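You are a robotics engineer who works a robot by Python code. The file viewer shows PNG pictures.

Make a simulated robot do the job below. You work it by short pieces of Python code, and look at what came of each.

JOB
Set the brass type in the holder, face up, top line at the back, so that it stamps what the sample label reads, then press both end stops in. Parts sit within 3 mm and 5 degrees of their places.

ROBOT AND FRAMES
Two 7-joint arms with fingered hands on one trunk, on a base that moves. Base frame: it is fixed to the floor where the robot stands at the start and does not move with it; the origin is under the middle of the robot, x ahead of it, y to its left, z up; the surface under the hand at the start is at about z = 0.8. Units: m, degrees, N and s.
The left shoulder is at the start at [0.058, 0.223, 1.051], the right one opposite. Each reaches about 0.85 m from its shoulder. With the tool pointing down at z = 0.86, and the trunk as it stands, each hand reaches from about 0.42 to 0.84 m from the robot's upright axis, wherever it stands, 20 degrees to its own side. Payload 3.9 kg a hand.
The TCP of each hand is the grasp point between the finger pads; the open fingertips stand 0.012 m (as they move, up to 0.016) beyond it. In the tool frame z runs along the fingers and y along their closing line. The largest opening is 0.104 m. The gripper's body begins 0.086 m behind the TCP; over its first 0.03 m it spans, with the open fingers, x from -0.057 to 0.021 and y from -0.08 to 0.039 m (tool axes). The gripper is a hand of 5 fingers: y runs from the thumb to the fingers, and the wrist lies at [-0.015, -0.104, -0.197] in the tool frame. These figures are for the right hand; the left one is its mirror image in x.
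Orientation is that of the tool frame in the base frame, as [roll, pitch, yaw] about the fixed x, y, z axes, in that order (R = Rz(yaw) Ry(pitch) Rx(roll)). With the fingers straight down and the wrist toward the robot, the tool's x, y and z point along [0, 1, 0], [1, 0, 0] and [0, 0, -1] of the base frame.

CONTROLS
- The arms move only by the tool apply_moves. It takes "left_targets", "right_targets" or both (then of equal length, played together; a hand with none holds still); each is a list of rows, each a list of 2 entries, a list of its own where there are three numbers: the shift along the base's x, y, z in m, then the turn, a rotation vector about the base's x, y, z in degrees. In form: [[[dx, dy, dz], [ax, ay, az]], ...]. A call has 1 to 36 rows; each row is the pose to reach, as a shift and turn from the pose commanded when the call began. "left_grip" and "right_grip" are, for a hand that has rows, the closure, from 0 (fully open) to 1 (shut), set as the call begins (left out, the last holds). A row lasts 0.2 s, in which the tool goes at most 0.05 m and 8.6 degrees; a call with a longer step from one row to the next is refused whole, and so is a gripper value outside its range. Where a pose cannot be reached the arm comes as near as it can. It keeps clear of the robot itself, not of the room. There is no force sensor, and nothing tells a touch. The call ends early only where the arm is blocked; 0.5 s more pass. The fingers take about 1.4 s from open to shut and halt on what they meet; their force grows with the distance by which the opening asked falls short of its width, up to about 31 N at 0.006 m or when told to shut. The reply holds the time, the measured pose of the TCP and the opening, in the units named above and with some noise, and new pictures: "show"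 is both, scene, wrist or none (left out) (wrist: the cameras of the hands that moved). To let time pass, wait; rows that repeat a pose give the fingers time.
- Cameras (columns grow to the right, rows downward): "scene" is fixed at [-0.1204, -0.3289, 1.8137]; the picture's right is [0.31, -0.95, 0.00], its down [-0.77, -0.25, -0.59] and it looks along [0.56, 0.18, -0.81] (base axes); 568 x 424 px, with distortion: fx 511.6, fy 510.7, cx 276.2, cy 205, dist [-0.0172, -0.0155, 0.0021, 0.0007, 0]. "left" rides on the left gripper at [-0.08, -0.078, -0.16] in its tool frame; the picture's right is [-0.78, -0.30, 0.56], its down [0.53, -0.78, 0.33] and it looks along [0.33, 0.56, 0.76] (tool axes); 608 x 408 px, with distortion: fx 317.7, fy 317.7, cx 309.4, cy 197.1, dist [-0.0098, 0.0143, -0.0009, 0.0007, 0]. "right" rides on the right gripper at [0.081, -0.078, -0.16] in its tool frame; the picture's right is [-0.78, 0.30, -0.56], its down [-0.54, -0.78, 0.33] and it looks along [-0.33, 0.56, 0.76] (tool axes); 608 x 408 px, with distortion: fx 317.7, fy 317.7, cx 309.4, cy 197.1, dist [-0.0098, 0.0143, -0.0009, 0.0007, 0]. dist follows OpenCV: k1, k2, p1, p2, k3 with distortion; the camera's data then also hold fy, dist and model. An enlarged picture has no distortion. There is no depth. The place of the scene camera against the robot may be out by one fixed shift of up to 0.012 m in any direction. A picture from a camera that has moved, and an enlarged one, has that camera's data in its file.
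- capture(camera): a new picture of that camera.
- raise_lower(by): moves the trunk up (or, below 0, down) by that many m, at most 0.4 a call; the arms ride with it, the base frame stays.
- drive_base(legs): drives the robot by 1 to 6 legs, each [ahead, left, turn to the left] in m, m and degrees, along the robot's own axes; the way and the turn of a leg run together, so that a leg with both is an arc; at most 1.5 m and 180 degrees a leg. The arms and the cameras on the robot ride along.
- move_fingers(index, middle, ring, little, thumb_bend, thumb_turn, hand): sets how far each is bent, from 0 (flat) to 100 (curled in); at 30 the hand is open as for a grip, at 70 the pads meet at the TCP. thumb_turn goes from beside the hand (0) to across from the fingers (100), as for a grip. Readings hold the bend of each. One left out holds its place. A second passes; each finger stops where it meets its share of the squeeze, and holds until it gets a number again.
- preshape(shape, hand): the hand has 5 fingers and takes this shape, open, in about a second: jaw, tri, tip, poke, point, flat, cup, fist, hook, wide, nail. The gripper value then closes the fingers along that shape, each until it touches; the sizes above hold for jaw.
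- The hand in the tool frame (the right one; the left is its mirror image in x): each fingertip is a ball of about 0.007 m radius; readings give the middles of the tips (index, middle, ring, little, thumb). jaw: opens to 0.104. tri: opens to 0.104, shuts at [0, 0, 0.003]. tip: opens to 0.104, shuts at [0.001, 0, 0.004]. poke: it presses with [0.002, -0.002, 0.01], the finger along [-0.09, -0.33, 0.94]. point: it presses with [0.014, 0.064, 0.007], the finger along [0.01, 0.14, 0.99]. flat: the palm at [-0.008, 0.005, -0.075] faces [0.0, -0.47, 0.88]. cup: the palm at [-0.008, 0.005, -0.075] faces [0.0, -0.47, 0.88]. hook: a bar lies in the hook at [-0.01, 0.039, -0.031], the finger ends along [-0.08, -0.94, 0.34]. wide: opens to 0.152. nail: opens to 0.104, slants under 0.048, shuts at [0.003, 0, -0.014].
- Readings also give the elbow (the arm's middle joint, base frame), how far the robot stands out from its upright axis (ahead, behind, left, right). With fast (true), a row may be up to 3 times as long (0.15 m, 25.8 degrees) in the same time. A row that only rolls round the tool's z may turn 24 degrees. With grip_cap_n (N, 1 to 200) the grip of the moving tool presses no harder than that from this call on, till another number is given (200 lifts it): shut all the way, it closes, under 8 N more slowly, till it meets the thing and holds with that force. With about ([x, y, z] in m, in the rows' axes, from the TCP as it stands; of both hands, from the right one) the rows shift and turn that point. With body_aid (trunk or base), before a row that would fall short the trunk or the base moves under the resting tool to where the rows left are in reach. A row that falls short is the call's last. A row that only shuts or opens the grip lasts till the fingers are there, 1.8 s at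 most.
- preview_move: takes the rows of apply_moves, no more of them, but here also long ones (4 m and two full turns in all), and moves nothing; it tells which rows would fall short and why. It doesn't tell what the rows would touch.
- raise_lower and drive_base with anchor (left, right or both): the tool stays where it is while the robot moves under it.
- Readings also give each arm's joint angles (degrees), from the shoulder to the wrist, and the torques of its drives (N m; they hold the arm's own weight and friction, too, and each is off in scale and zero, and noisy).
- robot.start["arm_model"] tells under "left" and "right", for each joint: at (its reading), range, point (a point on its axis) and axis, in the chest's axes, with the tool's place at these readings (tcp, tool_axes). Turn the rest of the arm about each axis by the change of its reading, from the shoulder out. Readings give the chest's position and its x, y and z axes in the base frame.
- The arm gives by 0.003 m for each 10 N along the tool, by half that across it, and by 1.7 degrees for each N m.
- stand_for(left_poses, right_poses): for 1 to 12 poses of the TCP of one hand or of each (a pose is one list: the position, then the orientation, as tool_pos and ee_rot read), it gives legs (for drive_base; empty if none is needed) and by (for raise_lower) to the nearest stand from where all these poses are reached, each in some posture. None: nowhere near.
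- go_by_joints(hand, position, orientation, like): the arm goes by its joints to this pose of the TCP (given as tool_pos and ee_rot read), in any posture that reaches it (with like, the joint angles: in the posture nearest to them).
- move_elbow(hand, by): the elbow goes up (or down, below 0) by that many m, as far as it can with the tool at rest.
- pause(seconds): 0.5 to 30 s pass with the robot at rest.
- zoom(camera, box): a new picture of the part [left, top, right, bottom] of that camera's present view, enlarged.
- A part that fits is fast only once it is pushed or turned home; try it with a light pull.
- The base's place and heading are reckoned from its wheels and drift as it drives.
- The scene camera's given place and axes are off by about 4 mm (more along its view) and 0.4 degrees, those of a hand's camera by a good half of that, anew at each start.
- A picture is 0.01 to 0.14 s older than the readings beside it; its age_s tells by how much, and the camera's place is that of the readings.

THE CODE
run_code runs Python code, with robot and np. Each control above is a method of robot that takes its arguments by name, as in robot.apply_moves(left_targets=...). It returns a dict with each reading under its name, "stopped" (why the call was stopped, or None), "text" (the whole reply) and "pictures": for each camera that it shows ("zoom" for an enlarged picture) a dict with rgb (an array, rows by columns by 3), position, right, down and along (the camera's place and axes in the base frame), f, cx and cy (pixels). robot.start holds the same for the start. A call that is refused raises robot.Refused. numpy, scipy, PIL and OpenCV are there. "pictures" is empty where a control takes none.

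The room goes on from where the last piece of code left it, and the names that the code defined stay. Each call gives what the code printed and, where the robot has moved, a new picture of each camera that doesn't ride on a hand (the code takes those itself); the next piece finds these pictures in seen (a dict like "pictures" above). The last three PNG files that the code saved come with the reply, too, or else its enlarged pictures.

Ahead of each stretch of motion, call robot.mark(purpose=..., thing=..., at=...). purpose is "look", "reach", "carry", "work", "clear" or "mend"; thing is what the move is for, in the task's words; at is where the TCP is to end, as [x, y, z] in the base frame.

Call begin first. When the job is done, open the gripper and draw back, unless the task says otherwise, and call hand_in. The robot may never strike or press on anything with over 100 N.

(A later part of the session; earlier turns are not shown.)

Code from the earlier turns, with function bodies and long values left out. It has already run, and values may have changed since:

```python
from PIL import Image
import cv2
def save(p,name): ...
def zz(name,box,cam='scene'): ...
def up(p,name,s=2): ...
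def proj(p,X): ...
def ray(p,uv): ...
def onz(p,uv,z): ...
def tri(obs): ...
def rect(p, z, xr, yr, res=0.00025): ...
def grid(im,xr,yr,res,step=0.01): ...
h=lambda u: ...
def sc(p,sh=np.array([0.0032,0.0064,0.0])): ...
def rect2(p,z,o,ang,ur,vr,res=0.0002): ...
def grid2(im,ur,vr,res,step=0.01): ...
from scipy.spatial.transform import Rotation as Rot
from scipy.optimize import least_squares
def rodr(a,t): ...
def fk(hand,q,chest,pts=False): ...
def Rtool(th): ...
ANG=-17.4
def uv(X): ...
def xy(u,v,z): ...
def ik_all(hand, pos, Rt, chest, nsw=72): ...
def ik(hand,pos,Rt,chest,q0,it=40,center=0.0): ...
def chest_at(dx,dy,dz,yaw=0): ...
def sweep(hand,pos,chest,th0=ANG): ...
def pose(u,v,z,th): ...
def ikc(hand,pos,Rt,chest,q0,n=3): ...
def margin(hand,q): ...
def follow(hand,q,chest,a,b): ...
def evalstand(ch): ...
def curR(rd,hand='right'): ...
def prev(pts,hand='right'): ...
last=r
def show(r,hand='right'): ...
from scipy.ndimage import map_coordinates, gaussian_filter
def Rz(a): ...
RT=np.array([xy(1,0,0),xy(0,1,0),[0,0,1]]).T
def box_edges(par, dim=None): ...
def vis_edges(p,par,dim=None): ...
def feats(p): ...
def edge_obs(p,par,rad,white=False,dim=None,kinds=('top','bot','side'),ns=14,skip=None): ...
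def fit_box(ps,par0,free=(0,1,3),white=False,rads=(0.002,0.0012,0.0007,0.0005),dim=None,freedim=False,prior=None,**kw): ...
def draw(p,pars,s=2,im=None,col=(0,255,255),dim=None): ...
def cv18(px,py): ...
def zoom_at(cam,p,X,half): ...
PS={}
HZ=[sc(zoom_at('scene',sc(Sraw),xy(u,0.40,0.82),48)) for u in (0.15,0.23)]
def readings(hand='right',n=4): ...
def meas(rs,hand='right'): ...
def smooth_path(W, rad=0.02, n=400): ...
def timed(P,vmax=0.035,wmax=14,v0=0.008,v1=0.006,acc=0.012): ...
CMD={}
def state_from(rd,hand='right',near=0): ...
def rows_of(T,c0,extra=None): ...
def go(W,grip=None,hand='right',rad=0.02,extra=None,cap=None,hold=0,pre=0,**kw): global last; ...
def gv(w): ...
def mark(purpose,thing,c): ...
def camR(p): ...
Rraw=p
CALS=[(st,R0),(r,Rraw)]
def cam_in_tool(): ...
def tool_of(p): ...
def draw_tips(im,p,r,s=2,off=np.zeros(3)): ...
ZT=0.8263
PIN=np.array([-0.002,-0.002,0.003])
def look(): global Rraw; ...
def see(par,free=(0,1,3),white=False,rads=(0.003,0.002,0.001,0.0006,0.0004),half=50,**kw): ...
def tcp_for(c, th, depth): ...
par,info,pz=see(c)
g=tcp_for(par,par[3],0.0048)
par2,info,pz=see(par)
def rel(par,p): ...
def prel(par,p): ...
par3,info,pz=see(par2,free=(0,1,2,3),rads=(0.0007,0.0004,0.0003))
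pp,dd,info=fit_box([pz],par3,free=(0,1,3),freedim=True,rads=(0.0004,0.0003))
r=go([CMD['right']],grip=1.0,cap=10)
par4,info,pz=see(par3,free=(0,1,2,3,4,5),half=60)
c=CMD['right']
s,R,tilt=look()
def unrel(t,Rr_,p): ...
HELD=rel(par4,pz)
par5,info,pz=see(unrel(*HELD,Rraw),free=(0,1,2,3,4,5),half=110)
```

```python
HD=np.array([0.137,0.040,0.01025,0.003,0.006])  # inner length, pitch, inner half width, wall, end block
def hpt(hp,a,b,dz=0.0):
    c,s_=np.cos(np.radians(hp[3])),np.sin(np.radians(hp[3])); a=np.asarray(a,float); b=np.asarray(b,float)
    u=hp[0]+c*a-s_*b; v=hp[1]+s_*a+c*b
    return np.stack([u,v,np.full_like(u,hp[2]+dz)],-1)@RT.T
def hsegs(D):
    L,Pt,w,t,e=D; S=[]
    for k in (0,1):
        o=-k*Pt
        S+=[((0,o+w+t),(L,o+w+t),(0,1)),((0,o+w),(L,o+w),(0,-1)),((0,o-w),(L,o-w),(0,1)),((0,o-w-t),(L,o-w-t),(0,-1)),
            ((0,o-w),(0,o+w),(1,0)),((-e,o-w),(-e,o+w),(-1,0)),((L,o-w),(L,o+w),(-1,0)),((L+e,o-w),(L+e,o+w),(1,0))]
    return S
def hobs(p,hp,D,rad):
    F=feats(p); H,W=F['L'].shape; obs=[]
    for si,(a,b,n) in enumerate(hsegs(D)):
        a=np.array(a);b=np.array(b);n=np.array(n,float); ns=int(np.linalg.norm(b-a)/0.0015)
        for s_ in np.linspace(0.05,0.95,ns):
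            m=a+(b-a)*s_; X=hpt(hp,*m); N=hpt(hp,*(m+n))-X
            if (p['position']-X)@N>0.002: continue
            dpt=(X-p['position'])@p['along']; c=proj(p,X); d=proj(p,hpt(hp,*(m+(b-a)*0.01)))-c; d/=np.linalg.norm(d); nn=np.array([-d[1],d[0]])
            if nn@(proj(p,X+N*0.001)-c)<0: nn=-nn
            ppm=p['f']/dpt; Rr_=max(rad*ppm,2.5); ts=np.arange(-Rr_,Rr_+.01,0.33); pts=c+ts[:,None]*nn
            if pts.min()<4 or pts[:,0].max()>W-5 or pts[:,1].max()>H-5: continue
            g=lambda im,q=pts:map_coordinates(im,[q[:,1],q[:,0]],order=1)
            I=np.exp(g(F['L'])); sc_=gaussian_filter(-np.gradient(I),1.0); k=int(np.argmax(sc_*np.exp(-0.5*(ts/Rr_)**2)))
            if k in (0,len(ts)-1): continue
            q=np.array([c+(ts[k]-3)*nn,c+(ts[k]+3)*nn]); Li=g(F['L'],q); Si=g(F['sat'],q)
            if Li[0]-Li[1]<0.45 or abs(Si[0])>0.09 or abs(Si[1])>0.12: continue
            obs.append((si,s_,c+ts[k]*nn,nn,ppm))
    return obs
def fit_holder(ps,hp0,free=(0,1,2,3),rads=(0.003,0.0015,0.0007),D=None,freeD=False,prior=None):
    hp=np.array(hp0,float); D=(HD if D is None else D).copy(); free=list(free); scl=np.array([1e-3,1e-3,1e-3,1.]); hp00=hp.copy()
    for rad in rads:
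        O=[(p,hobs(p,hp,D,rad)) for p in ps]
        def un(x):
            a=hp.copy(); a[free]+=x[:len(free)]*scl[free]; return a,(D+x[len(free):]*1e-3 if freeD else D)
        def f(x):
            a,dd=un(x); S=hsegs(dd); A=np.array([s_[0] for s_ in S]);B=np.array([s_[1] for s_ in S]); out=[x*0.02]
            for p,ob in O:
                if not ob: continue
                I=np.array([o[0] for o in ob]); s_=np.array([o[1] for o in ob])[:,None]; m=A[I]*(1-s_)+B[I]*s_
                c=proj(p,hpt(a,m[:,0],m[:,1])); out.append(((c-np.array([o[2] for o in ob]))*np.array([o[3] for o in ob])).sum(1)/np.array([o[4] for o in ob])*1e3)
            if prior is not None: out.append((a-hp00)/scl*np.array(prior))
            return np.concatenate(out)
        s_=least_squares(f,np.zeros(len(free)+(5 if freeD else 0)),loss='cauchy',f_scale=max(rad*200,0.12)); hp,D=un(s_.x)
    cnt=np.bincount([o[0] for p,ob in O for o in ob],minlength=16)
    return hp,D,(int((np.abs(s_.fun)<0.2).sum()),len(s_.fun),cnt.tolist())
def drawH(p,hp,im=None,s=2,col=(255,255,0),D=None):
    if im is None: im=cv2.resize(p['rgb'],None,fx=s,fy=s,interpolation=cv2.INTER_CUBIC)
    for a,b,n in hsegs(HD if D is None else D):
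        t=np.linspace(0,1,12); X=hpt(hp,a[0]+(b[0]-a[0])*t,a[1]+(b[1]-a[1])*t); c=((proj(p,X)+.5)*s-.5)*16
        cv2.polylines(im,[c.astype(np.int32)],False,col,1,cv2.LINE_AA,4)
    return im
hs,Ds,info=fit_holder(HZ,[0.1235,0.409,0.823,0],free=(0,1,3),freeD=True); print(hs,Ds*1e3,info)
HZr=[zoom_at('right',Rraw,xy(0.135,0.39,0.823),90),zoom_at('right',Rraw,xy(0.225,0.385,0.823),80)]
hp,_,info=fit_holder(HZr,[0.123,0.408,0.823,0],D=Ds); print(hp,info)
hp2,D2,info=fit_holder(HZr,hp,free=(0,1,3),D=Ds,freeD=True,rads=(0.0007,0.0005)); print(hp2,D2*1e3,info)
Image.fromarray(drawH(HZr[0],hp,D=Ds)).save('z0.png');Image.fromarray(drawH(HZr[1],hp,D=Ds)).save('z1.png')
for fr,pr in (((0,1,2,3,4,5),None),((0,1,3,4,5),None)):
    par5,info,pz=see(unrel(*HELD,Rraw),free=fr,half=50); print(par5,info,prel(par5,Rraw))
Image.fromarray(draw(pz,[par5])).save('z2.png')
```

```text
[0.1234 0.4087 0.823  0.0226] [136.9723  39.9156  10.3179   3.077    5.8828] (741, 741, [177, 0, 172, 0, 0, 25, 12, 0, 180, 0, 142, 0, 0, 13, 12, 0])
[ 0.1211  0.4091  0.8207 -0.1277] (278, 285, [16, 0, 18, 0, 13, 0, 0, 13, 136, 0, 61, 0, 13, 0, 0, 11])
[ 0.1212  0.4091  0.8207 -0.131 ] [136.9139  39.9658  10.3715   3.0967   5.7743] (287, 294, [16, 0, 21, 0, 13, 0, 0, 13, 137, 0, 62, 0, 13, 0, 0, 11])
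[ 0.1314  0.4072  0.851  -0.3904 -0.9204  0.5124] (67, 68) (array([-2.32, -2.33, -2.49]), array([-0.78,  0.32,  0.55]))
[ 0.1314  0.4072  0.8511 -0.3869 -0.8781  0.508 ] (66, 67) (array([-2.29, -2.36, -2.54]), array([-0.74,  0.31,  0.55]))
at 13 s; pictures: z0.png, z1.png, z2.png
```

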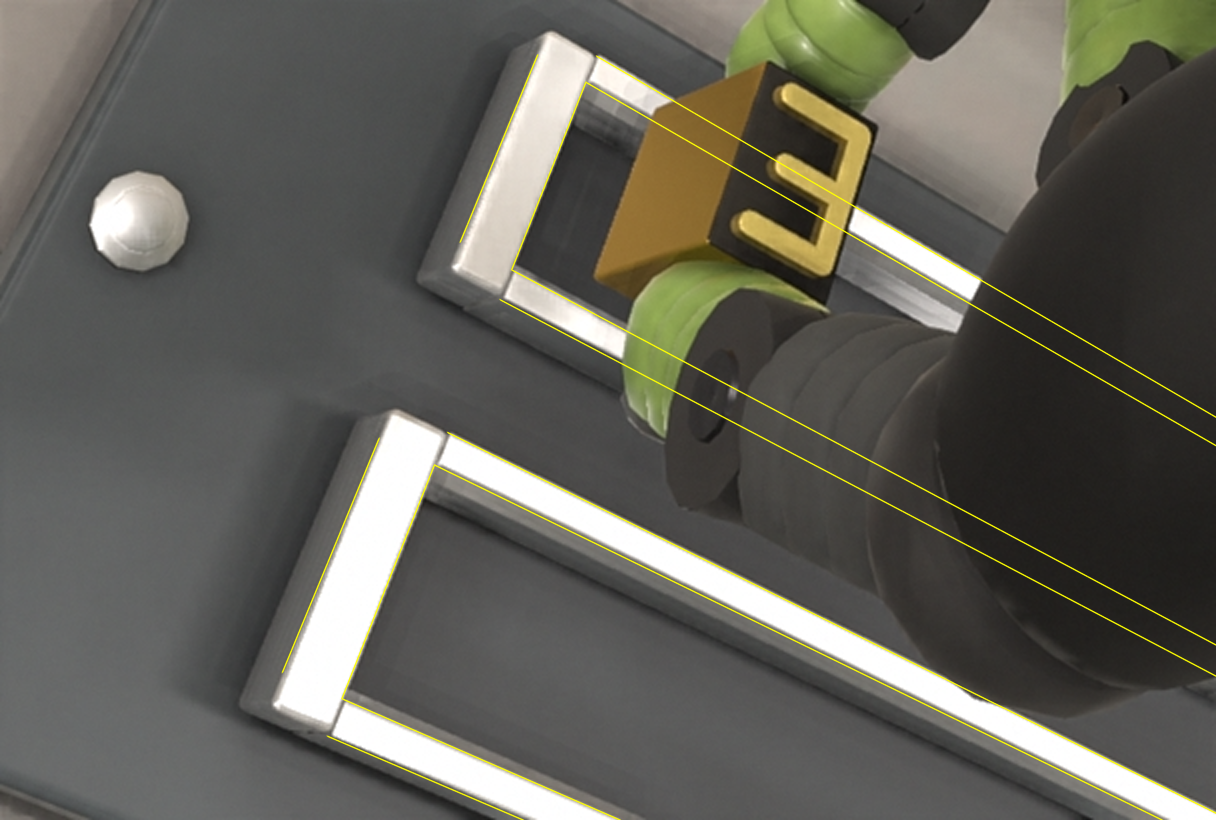

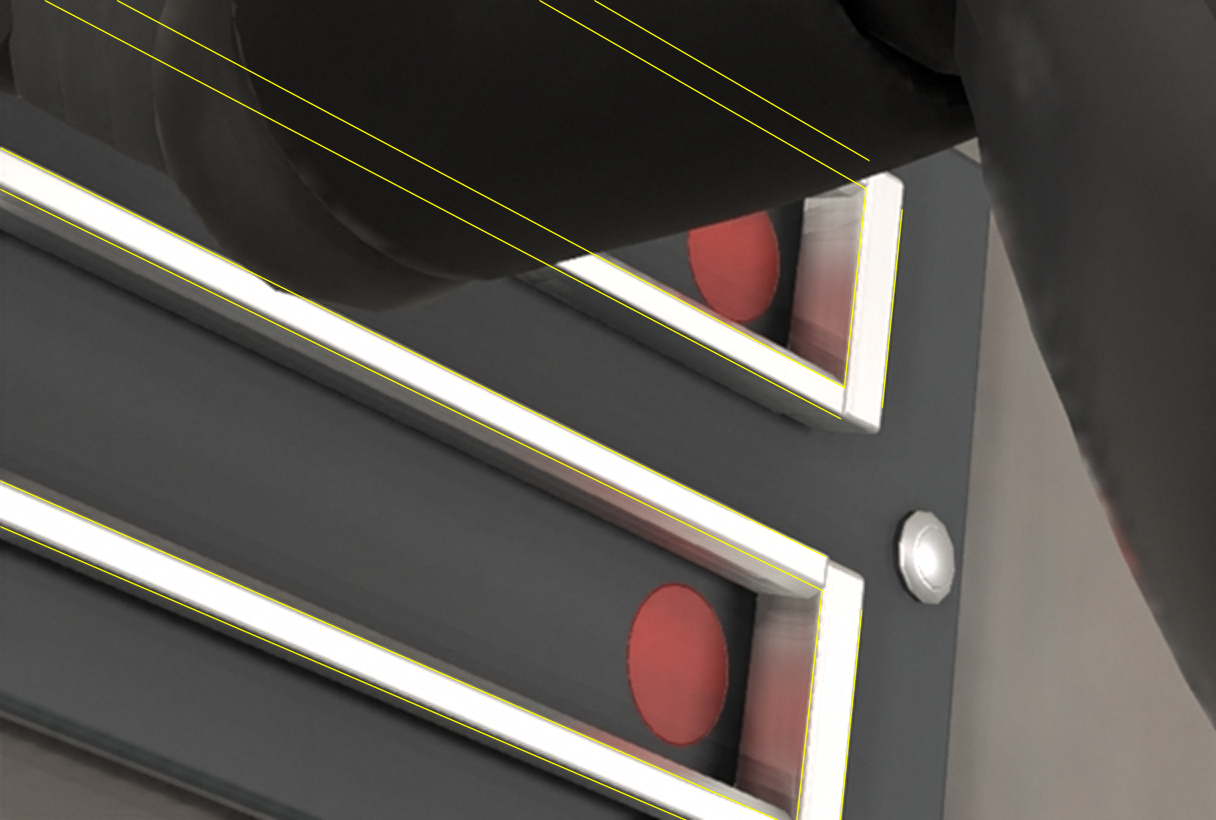

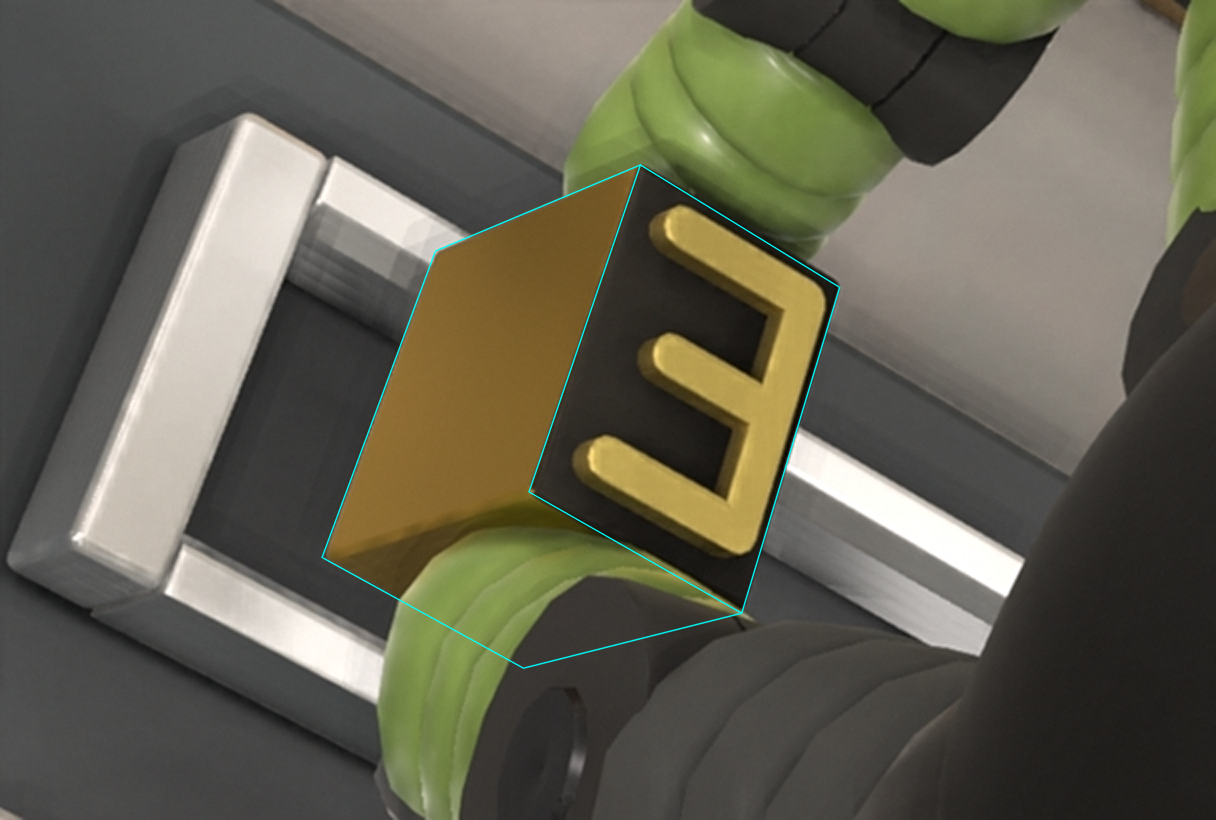

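```python
HD=np.array([0.137,0.040,0.01035,0.0031,0.0058]); WH=0.0087
def hrel(par,hp):
    # piece centre (mid height) in holder coordinates: a from left wall, b from back channel centre, bottom above floor, yaw
    C,_=box_edges(par); c=uv(C.mean(0)); d=c[:2]-hp[:2]; cs,sn=np.cos(np.radians(hp[3])),np.sin(np.radians(hp[3]))
    return np.array([cs*d[0]+sn*d[1],-sn*d[0]+cs*d[1],c[2]-0.010-(hp[2]-WH),(par[3]-hp[3]+90)%180-90])
HP=hp.copy()
cur=hrel(par5,hp); print(cur)
CMD['right']=s.copy()
d=np.array([0.0065,0,0.0005,0])-cur
g=s+d
go([g+[0.0015,0,0.012,0],g+[0.0015,0,0.001,0],g],rad=0.004,vmax=0.007,v0=0.004,v1=0.002,acc=0.003)
s,R,tilt=look()
HELD=rel(par5,pz)
def holder_now(hp0,ua=None):
    P,R=tool_of(Rraw); c=uv(P)
    zs=[zoom_at('right',Rraw,xy(0.145,0.39,0.823),100),zoom_at('right',Rraw,xy(0.225,0.39,0.823),100)]
    hp,_,info=fit_holder(zs,hp0); return hp,info,zs
hp,info,zs=holder_now(HP); print(hp,info)
def skipper(zmin): return lambda X: X[2]<zmin
par6,info,pz=see(unrel(*HELD,Rraw),free=(0,1,2,3,4,5),half=50,rads=(0.002,0.001,0.0006,0.0004),skip=skipper(hp[2]+0.003),prior=[0,0,2,0,0,0]); print(par6,info,prel(par6,Rraw),hrel(par6,hp)*[1e3,1e3,1e3,1])
Image.fromarray(drawH(pz,hp,draw(pz,[par6]))).save('z0.png')
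```

```text
[ 0.0102 -0.0021  0.0191 -0.2592]
t 14.3 rows 4 stop None at [ 0.1264  0.4111  0.831  -1.    ] err(mm) [ 1.  -0.5  1.  -0.3] rot [-179.8, -0.1, 71.6] w 0.0126 tips [0.0008, 0.013, 0.0038] [-0.0001, -0.0149, 0.0036]
cam state [ 0.1268  0.4123  0.8306 -0.9392] vs cmd [ 1.35  0.75  0.58 -0.26] tilt [-0.15 -0.09 -0.  ]
[ 0.1217  0.4094  0.8209 -0.0184] (287, 303, [18, 0, 43, 0, 0, 0, 0, 5, 135, 0, 77, 0, 13, 0, 0, 8])
[ 0.1291  0.4104  0.8331  0.2759 -0.2286 -1.8301] (48, 49) (array([-2.39, -1.88, -2.54]), array([-0.09, -1.94,  1.21])) [7.737  0.972  0.8949 0.2942]
at 14 s; pictures: scene, z0.png
```

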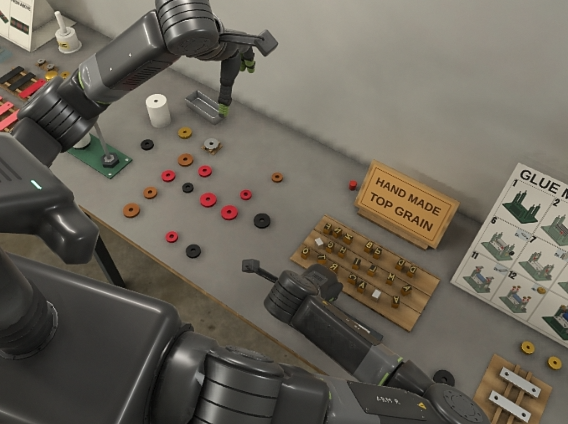

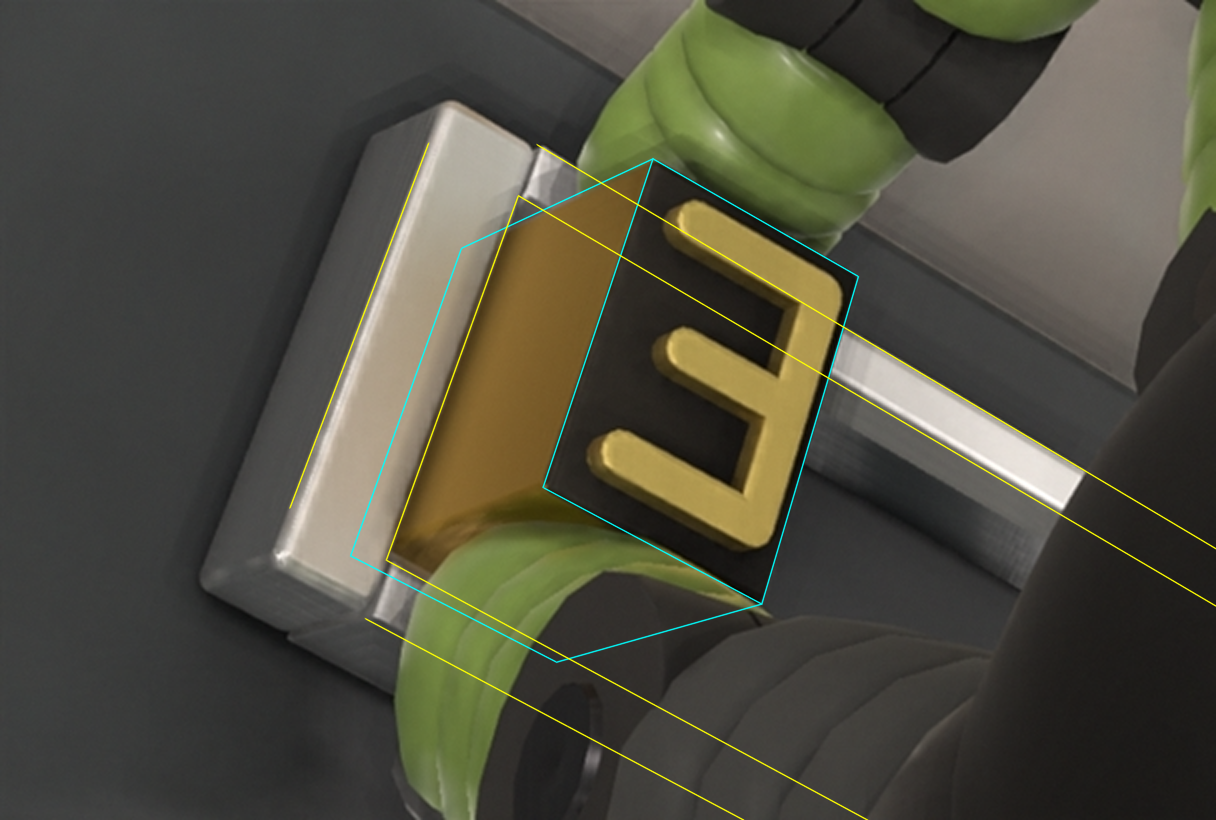

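```python
def tool_pt(p,px,x):
    P,R=tool_of(p); o=R.T@(p['position']-P); d=R.T@ray(p,px); return (o+d*(x-o[0])/d[0])*1e3
c=CMD['right']
go([c+[-0.0005,-0.0003,-0.0015,0]],vmax=0.003,v0=0.003,v1=0.003)
s,R,tilt=look(); hp,info,zs=holder_now(HP); print(hp)
par6,info,pz=see(unrel(*HELD,Rraw),free=(0,1,2,3,4,5),half=50,rads=(0.002,0.001,0.0006,0.0004),skip=skipper(hp[2]+0.003),prior=[0,0,0.3,0,0,0]); print(par6,info,prel(par6,Rraw),hrel(par6,hp)*[1e3,1e3,1e3,1])
pf=zoom_at('right',Rraw,xy(*par6[:3])+[0,0,0.012],100); up(pf,'z1.png')
mark('clear','brass type E',CMD['right'])
go([CMD['right']],grip=gv(0.026))
s,R,tilt=look(); hp,info,zs=holder_now(HP); print(hp)
par7,info,pz=see(par6*[1,1,1,1,0,0],free=(0,1,2,3),half=50,rads=(0.002,0.001,0.0006,0.0004),skip=skipper(hp[2]+0.003)); print(par7,info,prel(par7,Rraw),hrel(par7,hp)*[1e3,1e3,1e3,1])
Image.fromarray(drawH(pz,hp,draw(pz,[par7]))).save('z0.png')
```

```text
t 14.7 rows 1 stop None at [ 0.1262  0.4115  0.8308 -1.    ] err(mm) [ 1.3  0.2  2.3 -0.3] rot [-179.9, -0.1, 71.6] w 0.0126 tips [0.0012, 0.012, 0.0044] [-0.0001, -0.0149, 0.0036]
cam state [ 0.1266  0.4127  0.8303 -0.9488] vs cmd [ 1.67  1.39  1.82 -0.27] tilt [-0.11 -0.02 -0.  ]
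[ 0.1216  0.4096  0.8208 -0.0343]
[ 0.129   0.4107  0.8326  0.3353 -0.1625 -2.6537] (48, 49) (array([-2.43, -1.93, -2.35]), array([-0.1 , -2.75,  1.28])) [7.8189 1.1341 0.5926 0.3696]
t 16.2 rows 1 stop None at [ 0.1267  0.4114  0.8283 -0.9   ] err(mm) [ 1.8  0.1 -0.2 -0.2] rot [-179.8, -0.2, 71.7] w 0.0264 tips [-0.0004, 0.02, 0.0041] [-0.0001, -0.0206, 0.003]
cam state [ 0.1268  0.4134  0.8287 -1.0336] vs cmd [ 1.87  2.14  0.18 -0.35] tilt [-0.23 -0.16 -0.  ]
[ 0.1227  0.4105  0.8207 -0.1777]
[ 0.1324  0.4115  0.8294  0.0489 -0.     -0.    ] (67, 67) (array([-5.59, -1.84, -0.8 ]), array([ 0.22, -0.17,  1.08])) [ 9.6594  1.0368 -2.5779  0.2266]
at 16 s; pictures: scene, z1.png, z0.png
```

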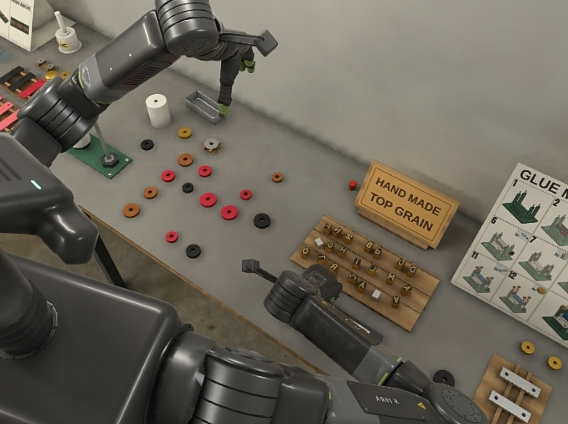

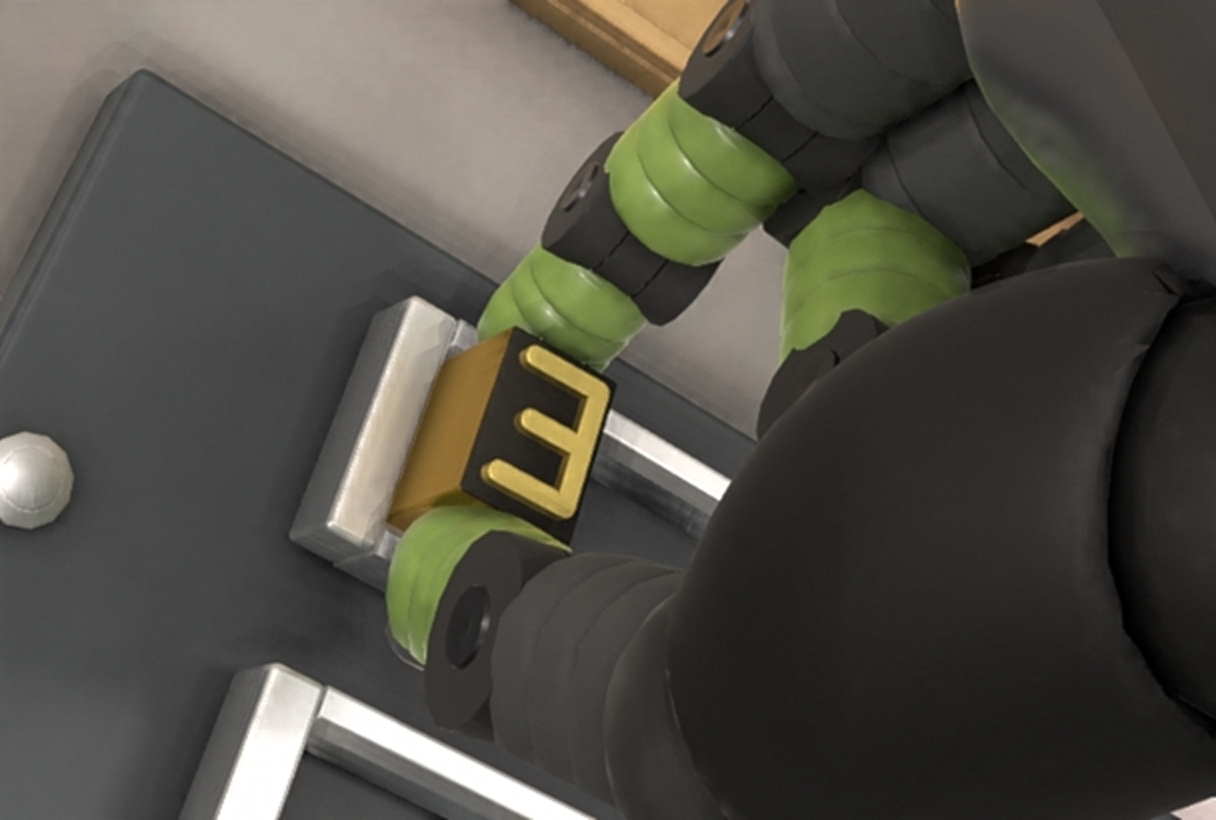

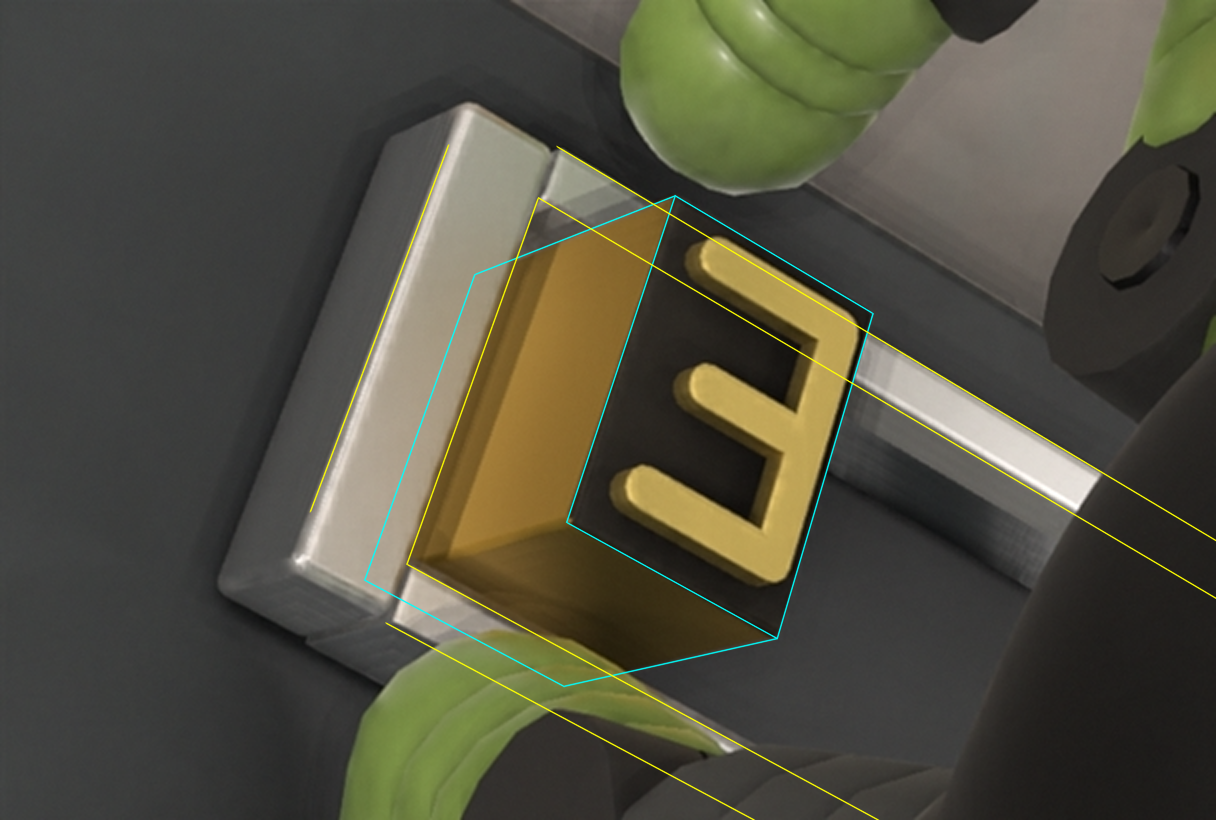

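```python
def guess(k):
    c=PS[k].copy(); c[2]=ZT; c[1]-=0.0025; return c
E_hand=(pz,hp.copy(),par7.copy())
for n,px in [('DIP pin',(582,187)),('PIP pin',(722,27)),('thumb IP pin',(468,626))]:
    print(n,tool_pt(pf,h(px),0.005))
def approach(k,th=None,zh=0.852):
    c=guess(k); th=c[3] if th is None else th; g=tcp_for(c,th,0.004); mark('reach','brass type '+k[0] if k[0]!='S' else 'blank type (space)',g)
    c0=CMD['right']; hv=g.copy(); hv[2]=zh
    return go([[c0[0],c0[1],0.862,c0[3]],[hv[0],hv[1],0.862,th],hv],rad=0.02)
approach('D2')
s,R,tilt=look()
Sraw=sc(robot.capture(camera='scene')['pictures']['scene'])
def scene_holder():
    Sraw=sc(robot.capture(camera='scene')['pictures']['scene'])
    zs=[sc(zoom_at('scene',Sraw,xy(u,0.39,0.823),48)) for u in (0.16,0.22)]
    hs_,_,info=fit_holder(zs,hs,free=(0,1,3),rads=(0.002,0.001,0.0006)); return hs_,zs,info
hs1,zs,info=scene_holder(); print(hs1,info)
pe,info=fit_box([zs[0]],[0.131,0.4087,0.823+0.0113,0],skip=skipper(0.826)); print(pe,info,hrel(pe,hs1)*[1e3,1e3,1e3,1])
pz=sc(zoom_at('scene',Sraw,xy(0.131,0.409,0.825),24))
Image.fromarray(drawH(pz,hs1,draw(pz,[pe]))).save('z0.png'); up(pz,'z1.png')
```

```text
DIP pin [ 5.     21.3969 -7.6482]
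PIP pin [  5.      34.8035 -25.1772]
thumb IP pin [  5.     -26.8703 -15.0118]
t 19.1 rows 10 stop None at [0.2704 0.5999 0.8513 0.2   ] err(mm) [ 0.4 -0.8 -0.7 -0.5] rot [-179.8, -0.1, 72.8] w 0.0262 tips [-0.0004, 0.02, 0.0041] [-0.0001, -0.0206, 0.003]
cam state [0.272  0.6011 0.8513 0.2044] vs cmd [ 2.05  0.35 -0.67 -0.46] tilt [-0.08 -0.04 -0.  ]
[0.1234 0.4087 0.823  0.0497] (750, 750, [170, 0, 156, 0, 0, 23, 17, 0, 182, 0, 165, 0, 0, 19, 15, 0])
[0.1314 0.4088 0.8343 0.7509 0.     0.    ] (52, 63) [7.986  0.0938 0.     0.7011]
at 19 s; pictures: scene, z0.png, z1.png
```

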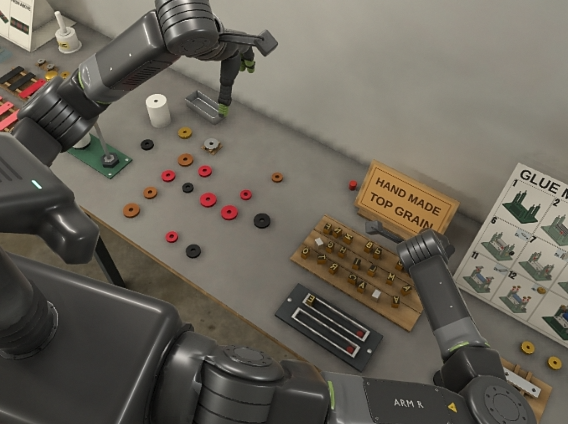

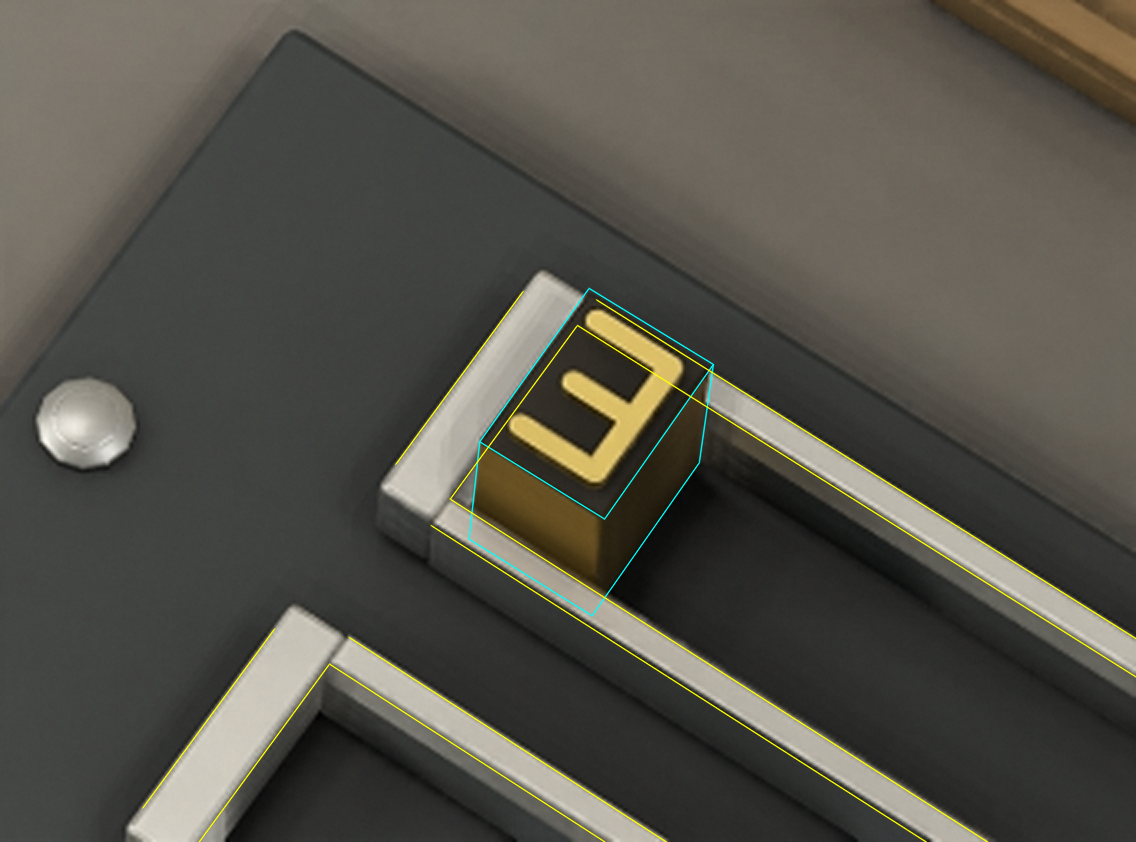

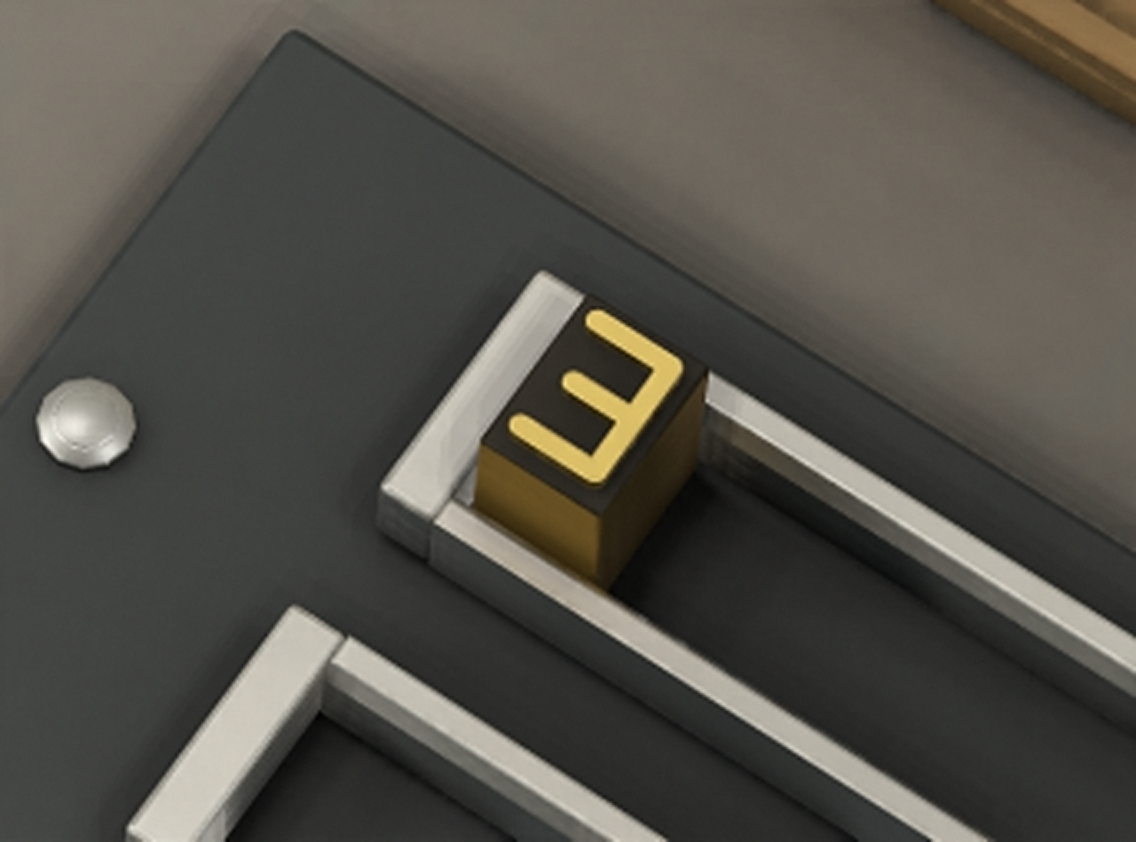

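```python
pzE,hpE,parE=E_hand
for dz in (0.0103,0.0113,0.0123):
    P,R=tool_of(pzE); X=xy(*parE[:3]); d=X-pzE['position']; X2=pzE['position']+d*(hpE[2]+dz-pzE['position'][2])/d[2]
    pp,dd,info=fit_box([pzE],np.r_[uv(X2),0],free=(0,1,3),freedim=True,rads=(0.0006,0.0004,0.0003),skip=skipper(hpE[2]+0.003)); print(dz,dd*1e3,info,hrel(pp,hpE)*[1e3,1e3,1e3,1])
# wall height from the end block's outer lower corner
for px in [(220,585),(384,140),(308,641)]:
    for dz in (0.008,0.009,0.010):
        X=uv(onz(pzE,h(px),hpE[2]-dz)); print(px,dz,((X-hpE[:3])*1e3).round(2))
ZZ={}
for k in ['D2','D1','A2','M','A3','L','P','B']:
    par,info,pz=see(guess(k),free=(0,1,2,3)); ZZ[k]=(par,pz)
    pp,dd,info=fit_box([pz],par,free=(0,1,3),freedim=True,rads=(0.0004,0.0003)); print(k,par[:4],(dd*1e3).round(2),info)
# depth from the baseline known from the scene camera
Cs=uv(Sraw['position']); Ch=uv(Rraw['position'])
for zs_ in (0.824,0.826,0.828):
    A=np.array([(Cs+(PS[k][:3]-Cs)*(zs_-Cs[2])/(PS[k][2]-Cs[2]))[:2] for k in ZZ]); B=np.array([(ZZ[k][0][:2]-Ch[:2])/(Ch[2]-ZZ[k][0][2]) for k in ZZ])
    a=(A-A.mean(0))@[1,1j]; b=(B-B.mean(0))@[1,1j]; sfit=(b.conj()@a)/(b.conj()@b); print(zs_,'z',Ch[2]-abs(sfit),np.degrees(np.angle(sfit)),np.abs(a-sfit*b).max())
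```

```text
0.0103 [12.837  17.8284 19.524 ] (72, 72) [ 8.802   0.3075 -1.      0.229 ]
0.0113 [12.76   17.7112 19.0326] (74, 74) [ 8.2604 -0.154   0.      0.2423]
0.0123 [12.6762 17.5913 18.6941] (76, 76) [ 7.716  -0.6177  1.      0.2252]
(220, 585) 0.008 [ -5.58 -12.9   -8.  ]
(220, 585) 0.009 [ -5.18 -12.56  -9.  ]
(220, 585) 0.01 [ -4.77 -12.22 -10.  ]
(384, 140) 0.008 [-5.93 12.62 -8.  ]
(384, 140) 0.009 [-5.53 13.1  -9.  ]
(384, 140) 0.01 [ -5.12  13.59 -10.  ]
(308, 641) 0.008 [ -0.04 -13.34  -8.  ]
(308, 641) 0.009 [  0.4 -13.   -9. ]
(308, 641) 0.01 [  0.83 -12.67 -10.  ]
D2 [ 0.2743  0.5985  0.8249 -0.2389] [12.87 17.93 20.45] (109, 109)
D1 [ 0.2452  0.5994  0.8258 -2.6152] [12.98 17.91 20.39] (118, 118)
A2 [  0.2857   0.5506   0.8247 -30.3147] [12.87 17.97 20.71] (118, 118)
M [0.2446 0.5547 0.8256 9.2067] [12.88 18.01 20.75] (118, 118)
A3 [  0.275    0.512    0.8339 207.5996] [12.88 18.09 20.02] (50, 50)
L [ 0.2013  0.5497  0.8267 -0.5841] [13.02 17.93 21.43] (99, 104)
P [  0.1896   0.5954   0.8265 185.3686] [13.07 17.89 20.25] (100, 102)
B [0.1651 0.5984 0.8258 0.5209] [12.98 17.89 20.58] (118, 118)
0.824 z 0.8268500575981975 0.11494980919239836 0.0003482529830838572
0.826 z 0.8272232008585831 0.11494980919236614 0.0003475492284447694
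0.828 z 0.8275963441189688 0.11494980919241411 0.0003468454738059746
at 19 s; pictures: 117_zoom.png, 118_zoom.png, 119_zoom.png
```

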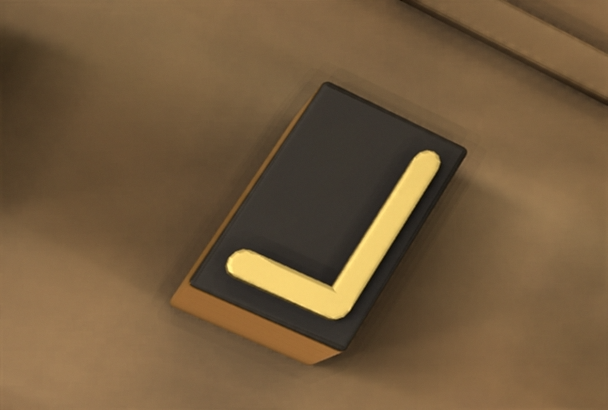

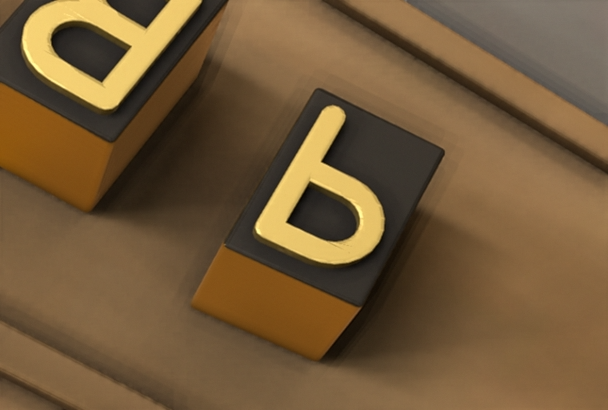

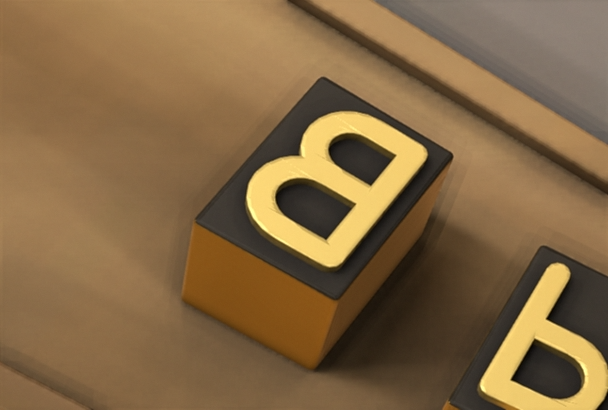

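```python
DIM=np.array([0.01278,0.01775,0.0203]); PIN=np.array([-0.001,-0.0033,0.0009]); WH=0.0083; ZT=0.8275; TOPW=0.012
def guess(k):
    c=PS[k].copy(); c[2]=ZT; c[0]+=0.0005; c[1]-=0.003; return c
def hrel(par,hp):
    C,_=box_edges(par); c=uv(C.mean(0)); d=c[:2]-hp[:2]; cs,sn=np.cos(np.radians(hp[3])),np.sin(np.radians(hp[3]))
    return np.array([cs*d[0]+sn*d[1],-sn*d[0]+cs*d[1],par[2]-hp[2]-TOPW,(par[3]-hp[3]+90)%180-90])
def nm(k): return 'brass type '+k[0] if k[0]!='S' else 'blank type (space)'
def measure_pick(k):
    s,R,tilt=look(); CMD['right']=s.copy()
    par,info,pz=see(guess(k),free=(0,1,2,3),white=k[0]=='S',rads=(0.003,0.002,0.001,0.0006,0.0004),prior=[0,0,0.5,0,0,0])
    print('piece',par[:4],info); return s,par,pz
def descend(k,par,depth=0.0045):
    s=CMD['right']; th=s[3]+((par[3]-s[3]+90)%180-90)
    g=tcp_for(par,th,depth); mark('reach',nm(k),g)
    go([g+[0,0,0.011,0],g],rad=0.007,vmax=0.012,v0=0.007,v1=0.004,acc=0.005)
    s,R,tilt=look()
    par2,info,pz=see(par,free=(0,1,2,3),white=k[0]=='S',rads=(0.002,0.001,0.0006,0.0004),prior=[0,0,0.3,0,0,0])
    miss=(tcp_for(par2,s[3]+((par2[3]-s[3]+90)%180-90),depth)-s)*[1e3,1e3,1e3,1]; print('piece',par2[:4],info,'miss',miss.round(2))
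    return par2,pz,miss
s,par,pz=measure_pick('D2')
par,pz,miss=descend('D2',par)
Image.fromarray(draw(pz,[par])).save('z0.png')
```

```text
cam state [0.272  0.6011 0.8513 0.2044] vs cmd [ 2.05  0.35 -0.67 -0.46] tilt [-0.08 -0.04 -0.  ]
piece [ 0.2736  0.5978  0.8267 -0.1058] (112, 113)
t 20.4 rows 4 stop None at [0.2709 0.5996 0.8238 0.2   ] err(mm) [-1.7 -1.5  0.7  0.3] rot [-179.8, -0.1, 72.8] w 0.0262 tips [-0.0004, 0.02, 0.0041] [-0.0001, -0.0206, 0.003]
cam state [0.2713 0.6009 0.8246 0.106 ] vs cmd [-1.28 -0.2   1.49  0.21] tilt [-0.15  0.02 -0.  ]
piece [ 0.2724  0.5976  0.8273 -0.2236] (112, 112) miss [ 0.16 -0.06 -0.85 -0.33]
at 20 s; pictures: scene, z0.png
```

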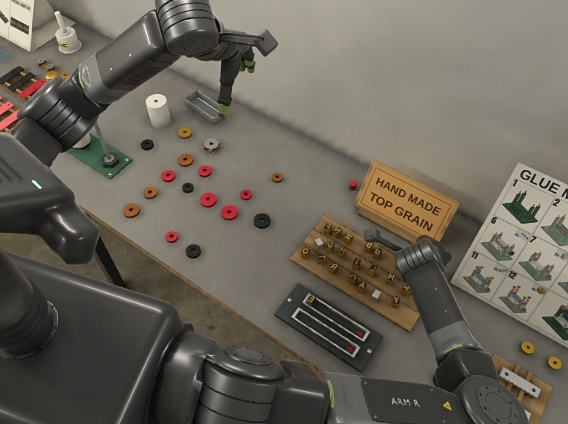

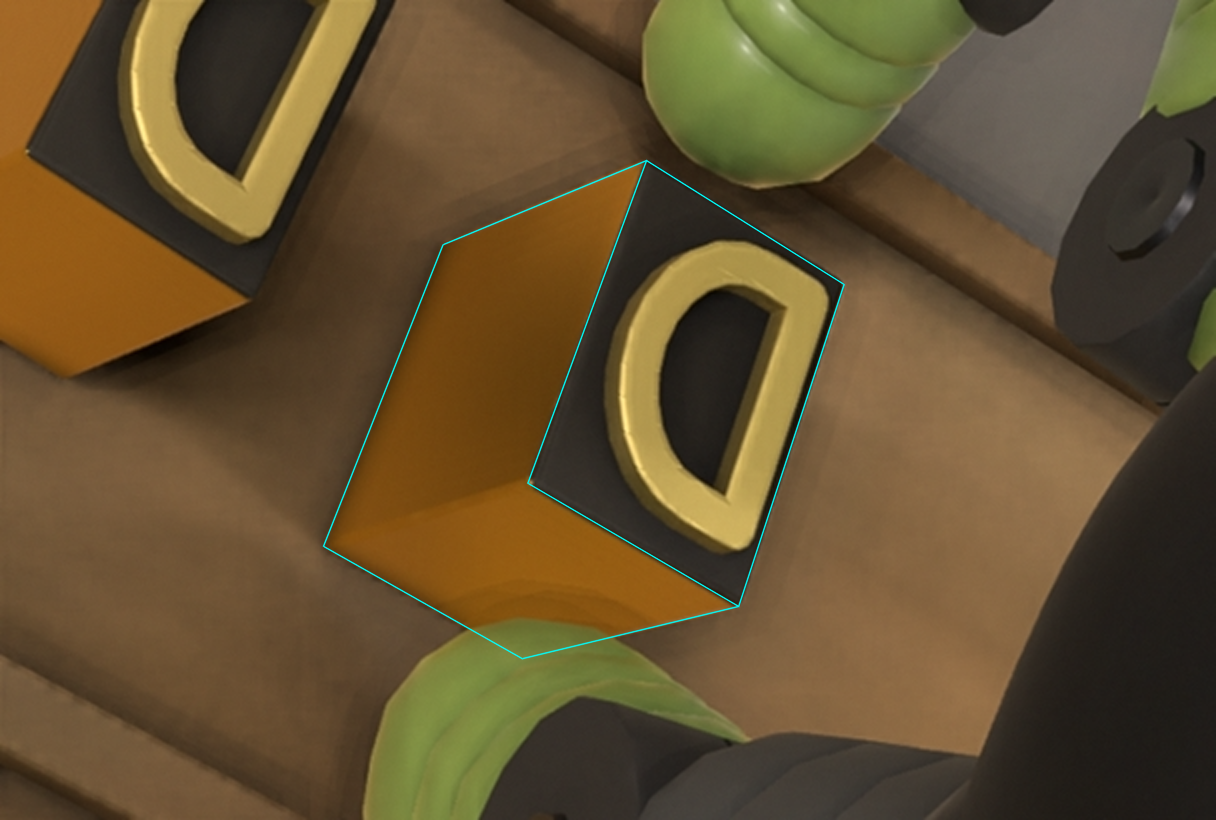

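```python
def close_on(k,par):
    global HELD
    go([CMD['right']],grip=1.0,cap=10)
    s,R,tilt=look()
    par2,info,pz=see(par,free=(0,1,2,3,4,5),white=k[0]=='S',rads=(0.002,0.001,0.0006,0.0004),prior=[0,0,0.3,0,0.3,0.3])
    HELD=rel(par2,pz); print('held',prel(par2,pz),info,'w',last['right_width']); return par2,pz
def slot_tcp(line,a,th,z):
    # tcp state that puts the held piece's top centre over (a, line)
    c=uv(hpt(HP,a,-line*HD[1])); t,Rr_=HELD
    yaw=Rot.from_matrix(np.array([[-1,0,0],[0,1,0],[0,0,-1.]])@Rr_).as_rotvec(degrees=True)
    ax=Rr_[:,1]; e=(np.degrees(np.arctan2(ax[0],ax[1]))+90)%180-90   # piece long axis vs tool y
    th=th-e+HP[3]; o=RT.T@Rtool(ANG+th)@t
    return np.r_[c[0]-o[0],c[1]-o[1],z,th]
def carry(k,line,a,th=0,off=0.003):
    g=slot_tcp(line,a+off,th,0.857); mark('carry',nm(k),np.r_[slot_tcp(line,a,th,0.83)[:3]])
    c=CMD['right']
    go([[c[0],c[1],0.870,c[3]],[g[0],g[1],0.870,g[3]],g],rad=0.018)
def measure_place(k,line):
    global HELD,HP
    s,R,tilt=look(); CMD['right']=s.copy()
    hp,info,zs=holder_now(HP); print('holder',hp,info)
    par,info,pz=see(unrel(*HELD,Rraw),free=(0,1,2,3,4,5),white=k[0]=='S',rads=(0.002,0.001,0.0006,0.0004),prior=[0,0,2,0,0.3,0.3])
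    HELD=rel(par,pz); cur=hrel(par,hp); cur[1]+=line*HD[1]
    print('held',prel(par,pz),info,'tilt',par[4:].round(1),'in holder',(cur*[1e3,1e3,1e3,1]).round(2))
    return hp,par,cur,pz
def see_set(hp,line,a,white=False,flip=False):
    c=uv(hpt(hp,a,-line*HD[1],TOPW))
    par,info,pz=see(np.r_[c,hp[3],0,0],free=(0,1,3),white=white,rads=(0.002,0.001,0.0006,0.0004),skip=skipper(hp[2]+0.004))
    cur=hrel(par,hp); cur[1]+=line*HD[1]; return par,cur,info,pz
par,pz=close_on('D2',par)
carry('D2',0,0.021)
hp,par,cur,pz=measure_place('D2',0)
pe,ce,info,_=see_set(hp,0,0.008); print('E',ce*[1e3,1e3,1e3,1],info)
pz=zoom_at('right',Rraw,xy(par[0]-0.005,par[1],0.84),75)
Image.fromarray(drawH(pz,hp,draw(pz,[par,pe]))).save('z0.png')
```

```text
t 21.7 rows 1 stop None at [0.2708 0.5995 0.8237 0.2   ] err(mm) [-1.8 -1.6  0.6  0.3] rot [-179.8, -0.1, 72.8] w 0.0133 tips [0.0008, 0.0111, 0.004] [0.0005, -0.0161, 0.0034]
cam state [0.2713 0.6008 0.8244 0.113 ] vs cmd [-1.27 -0.33  1.33  0.22] tilt [-0.12  0.01 -0.  ]
held (array([-1.35, -3.88, -2.9 ]), array([-0.04, -0.91,  1.78])) (75, 76) w 0.0133
t 24.5 rows 11 stop None at [ 0.141   0.4122  0.8585 -1.6   ] err(mm) [-2.9 -0.7  1.5  0.3] rot [-179.9, 0.1, 71.0] w 0.0136 tips [0.0008, 0.0111, 0.004] [0.0005, -0.0161, 0.0034]
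cam state [ 0.1411  0.4127  0.8585 -1.6502] vs cmd [-2.82 -0.2   1.53  0.26] tilt [ 0.02  0.01 -0.  ]
holder [ 0.1212  0.4094  0.8198 -0.2029] (351, 357, [28, 0, 34, 0, 2, 0, 0, 10, 162, 0, 91, 0, 13, 0, 0, 13])
held (array([-1.2 , -4.11, -2.9 ]), array([ 0.51, -0.82,  0.97])) (73, 74) tilt [ 0.5 -0.8] in holder [21.07 -0.63 29.6  -0.48]
E [ 8.0746 -0.3056  0.      0.1829] (69, 69)
at 25 s; pictures: scene, z0.png
```

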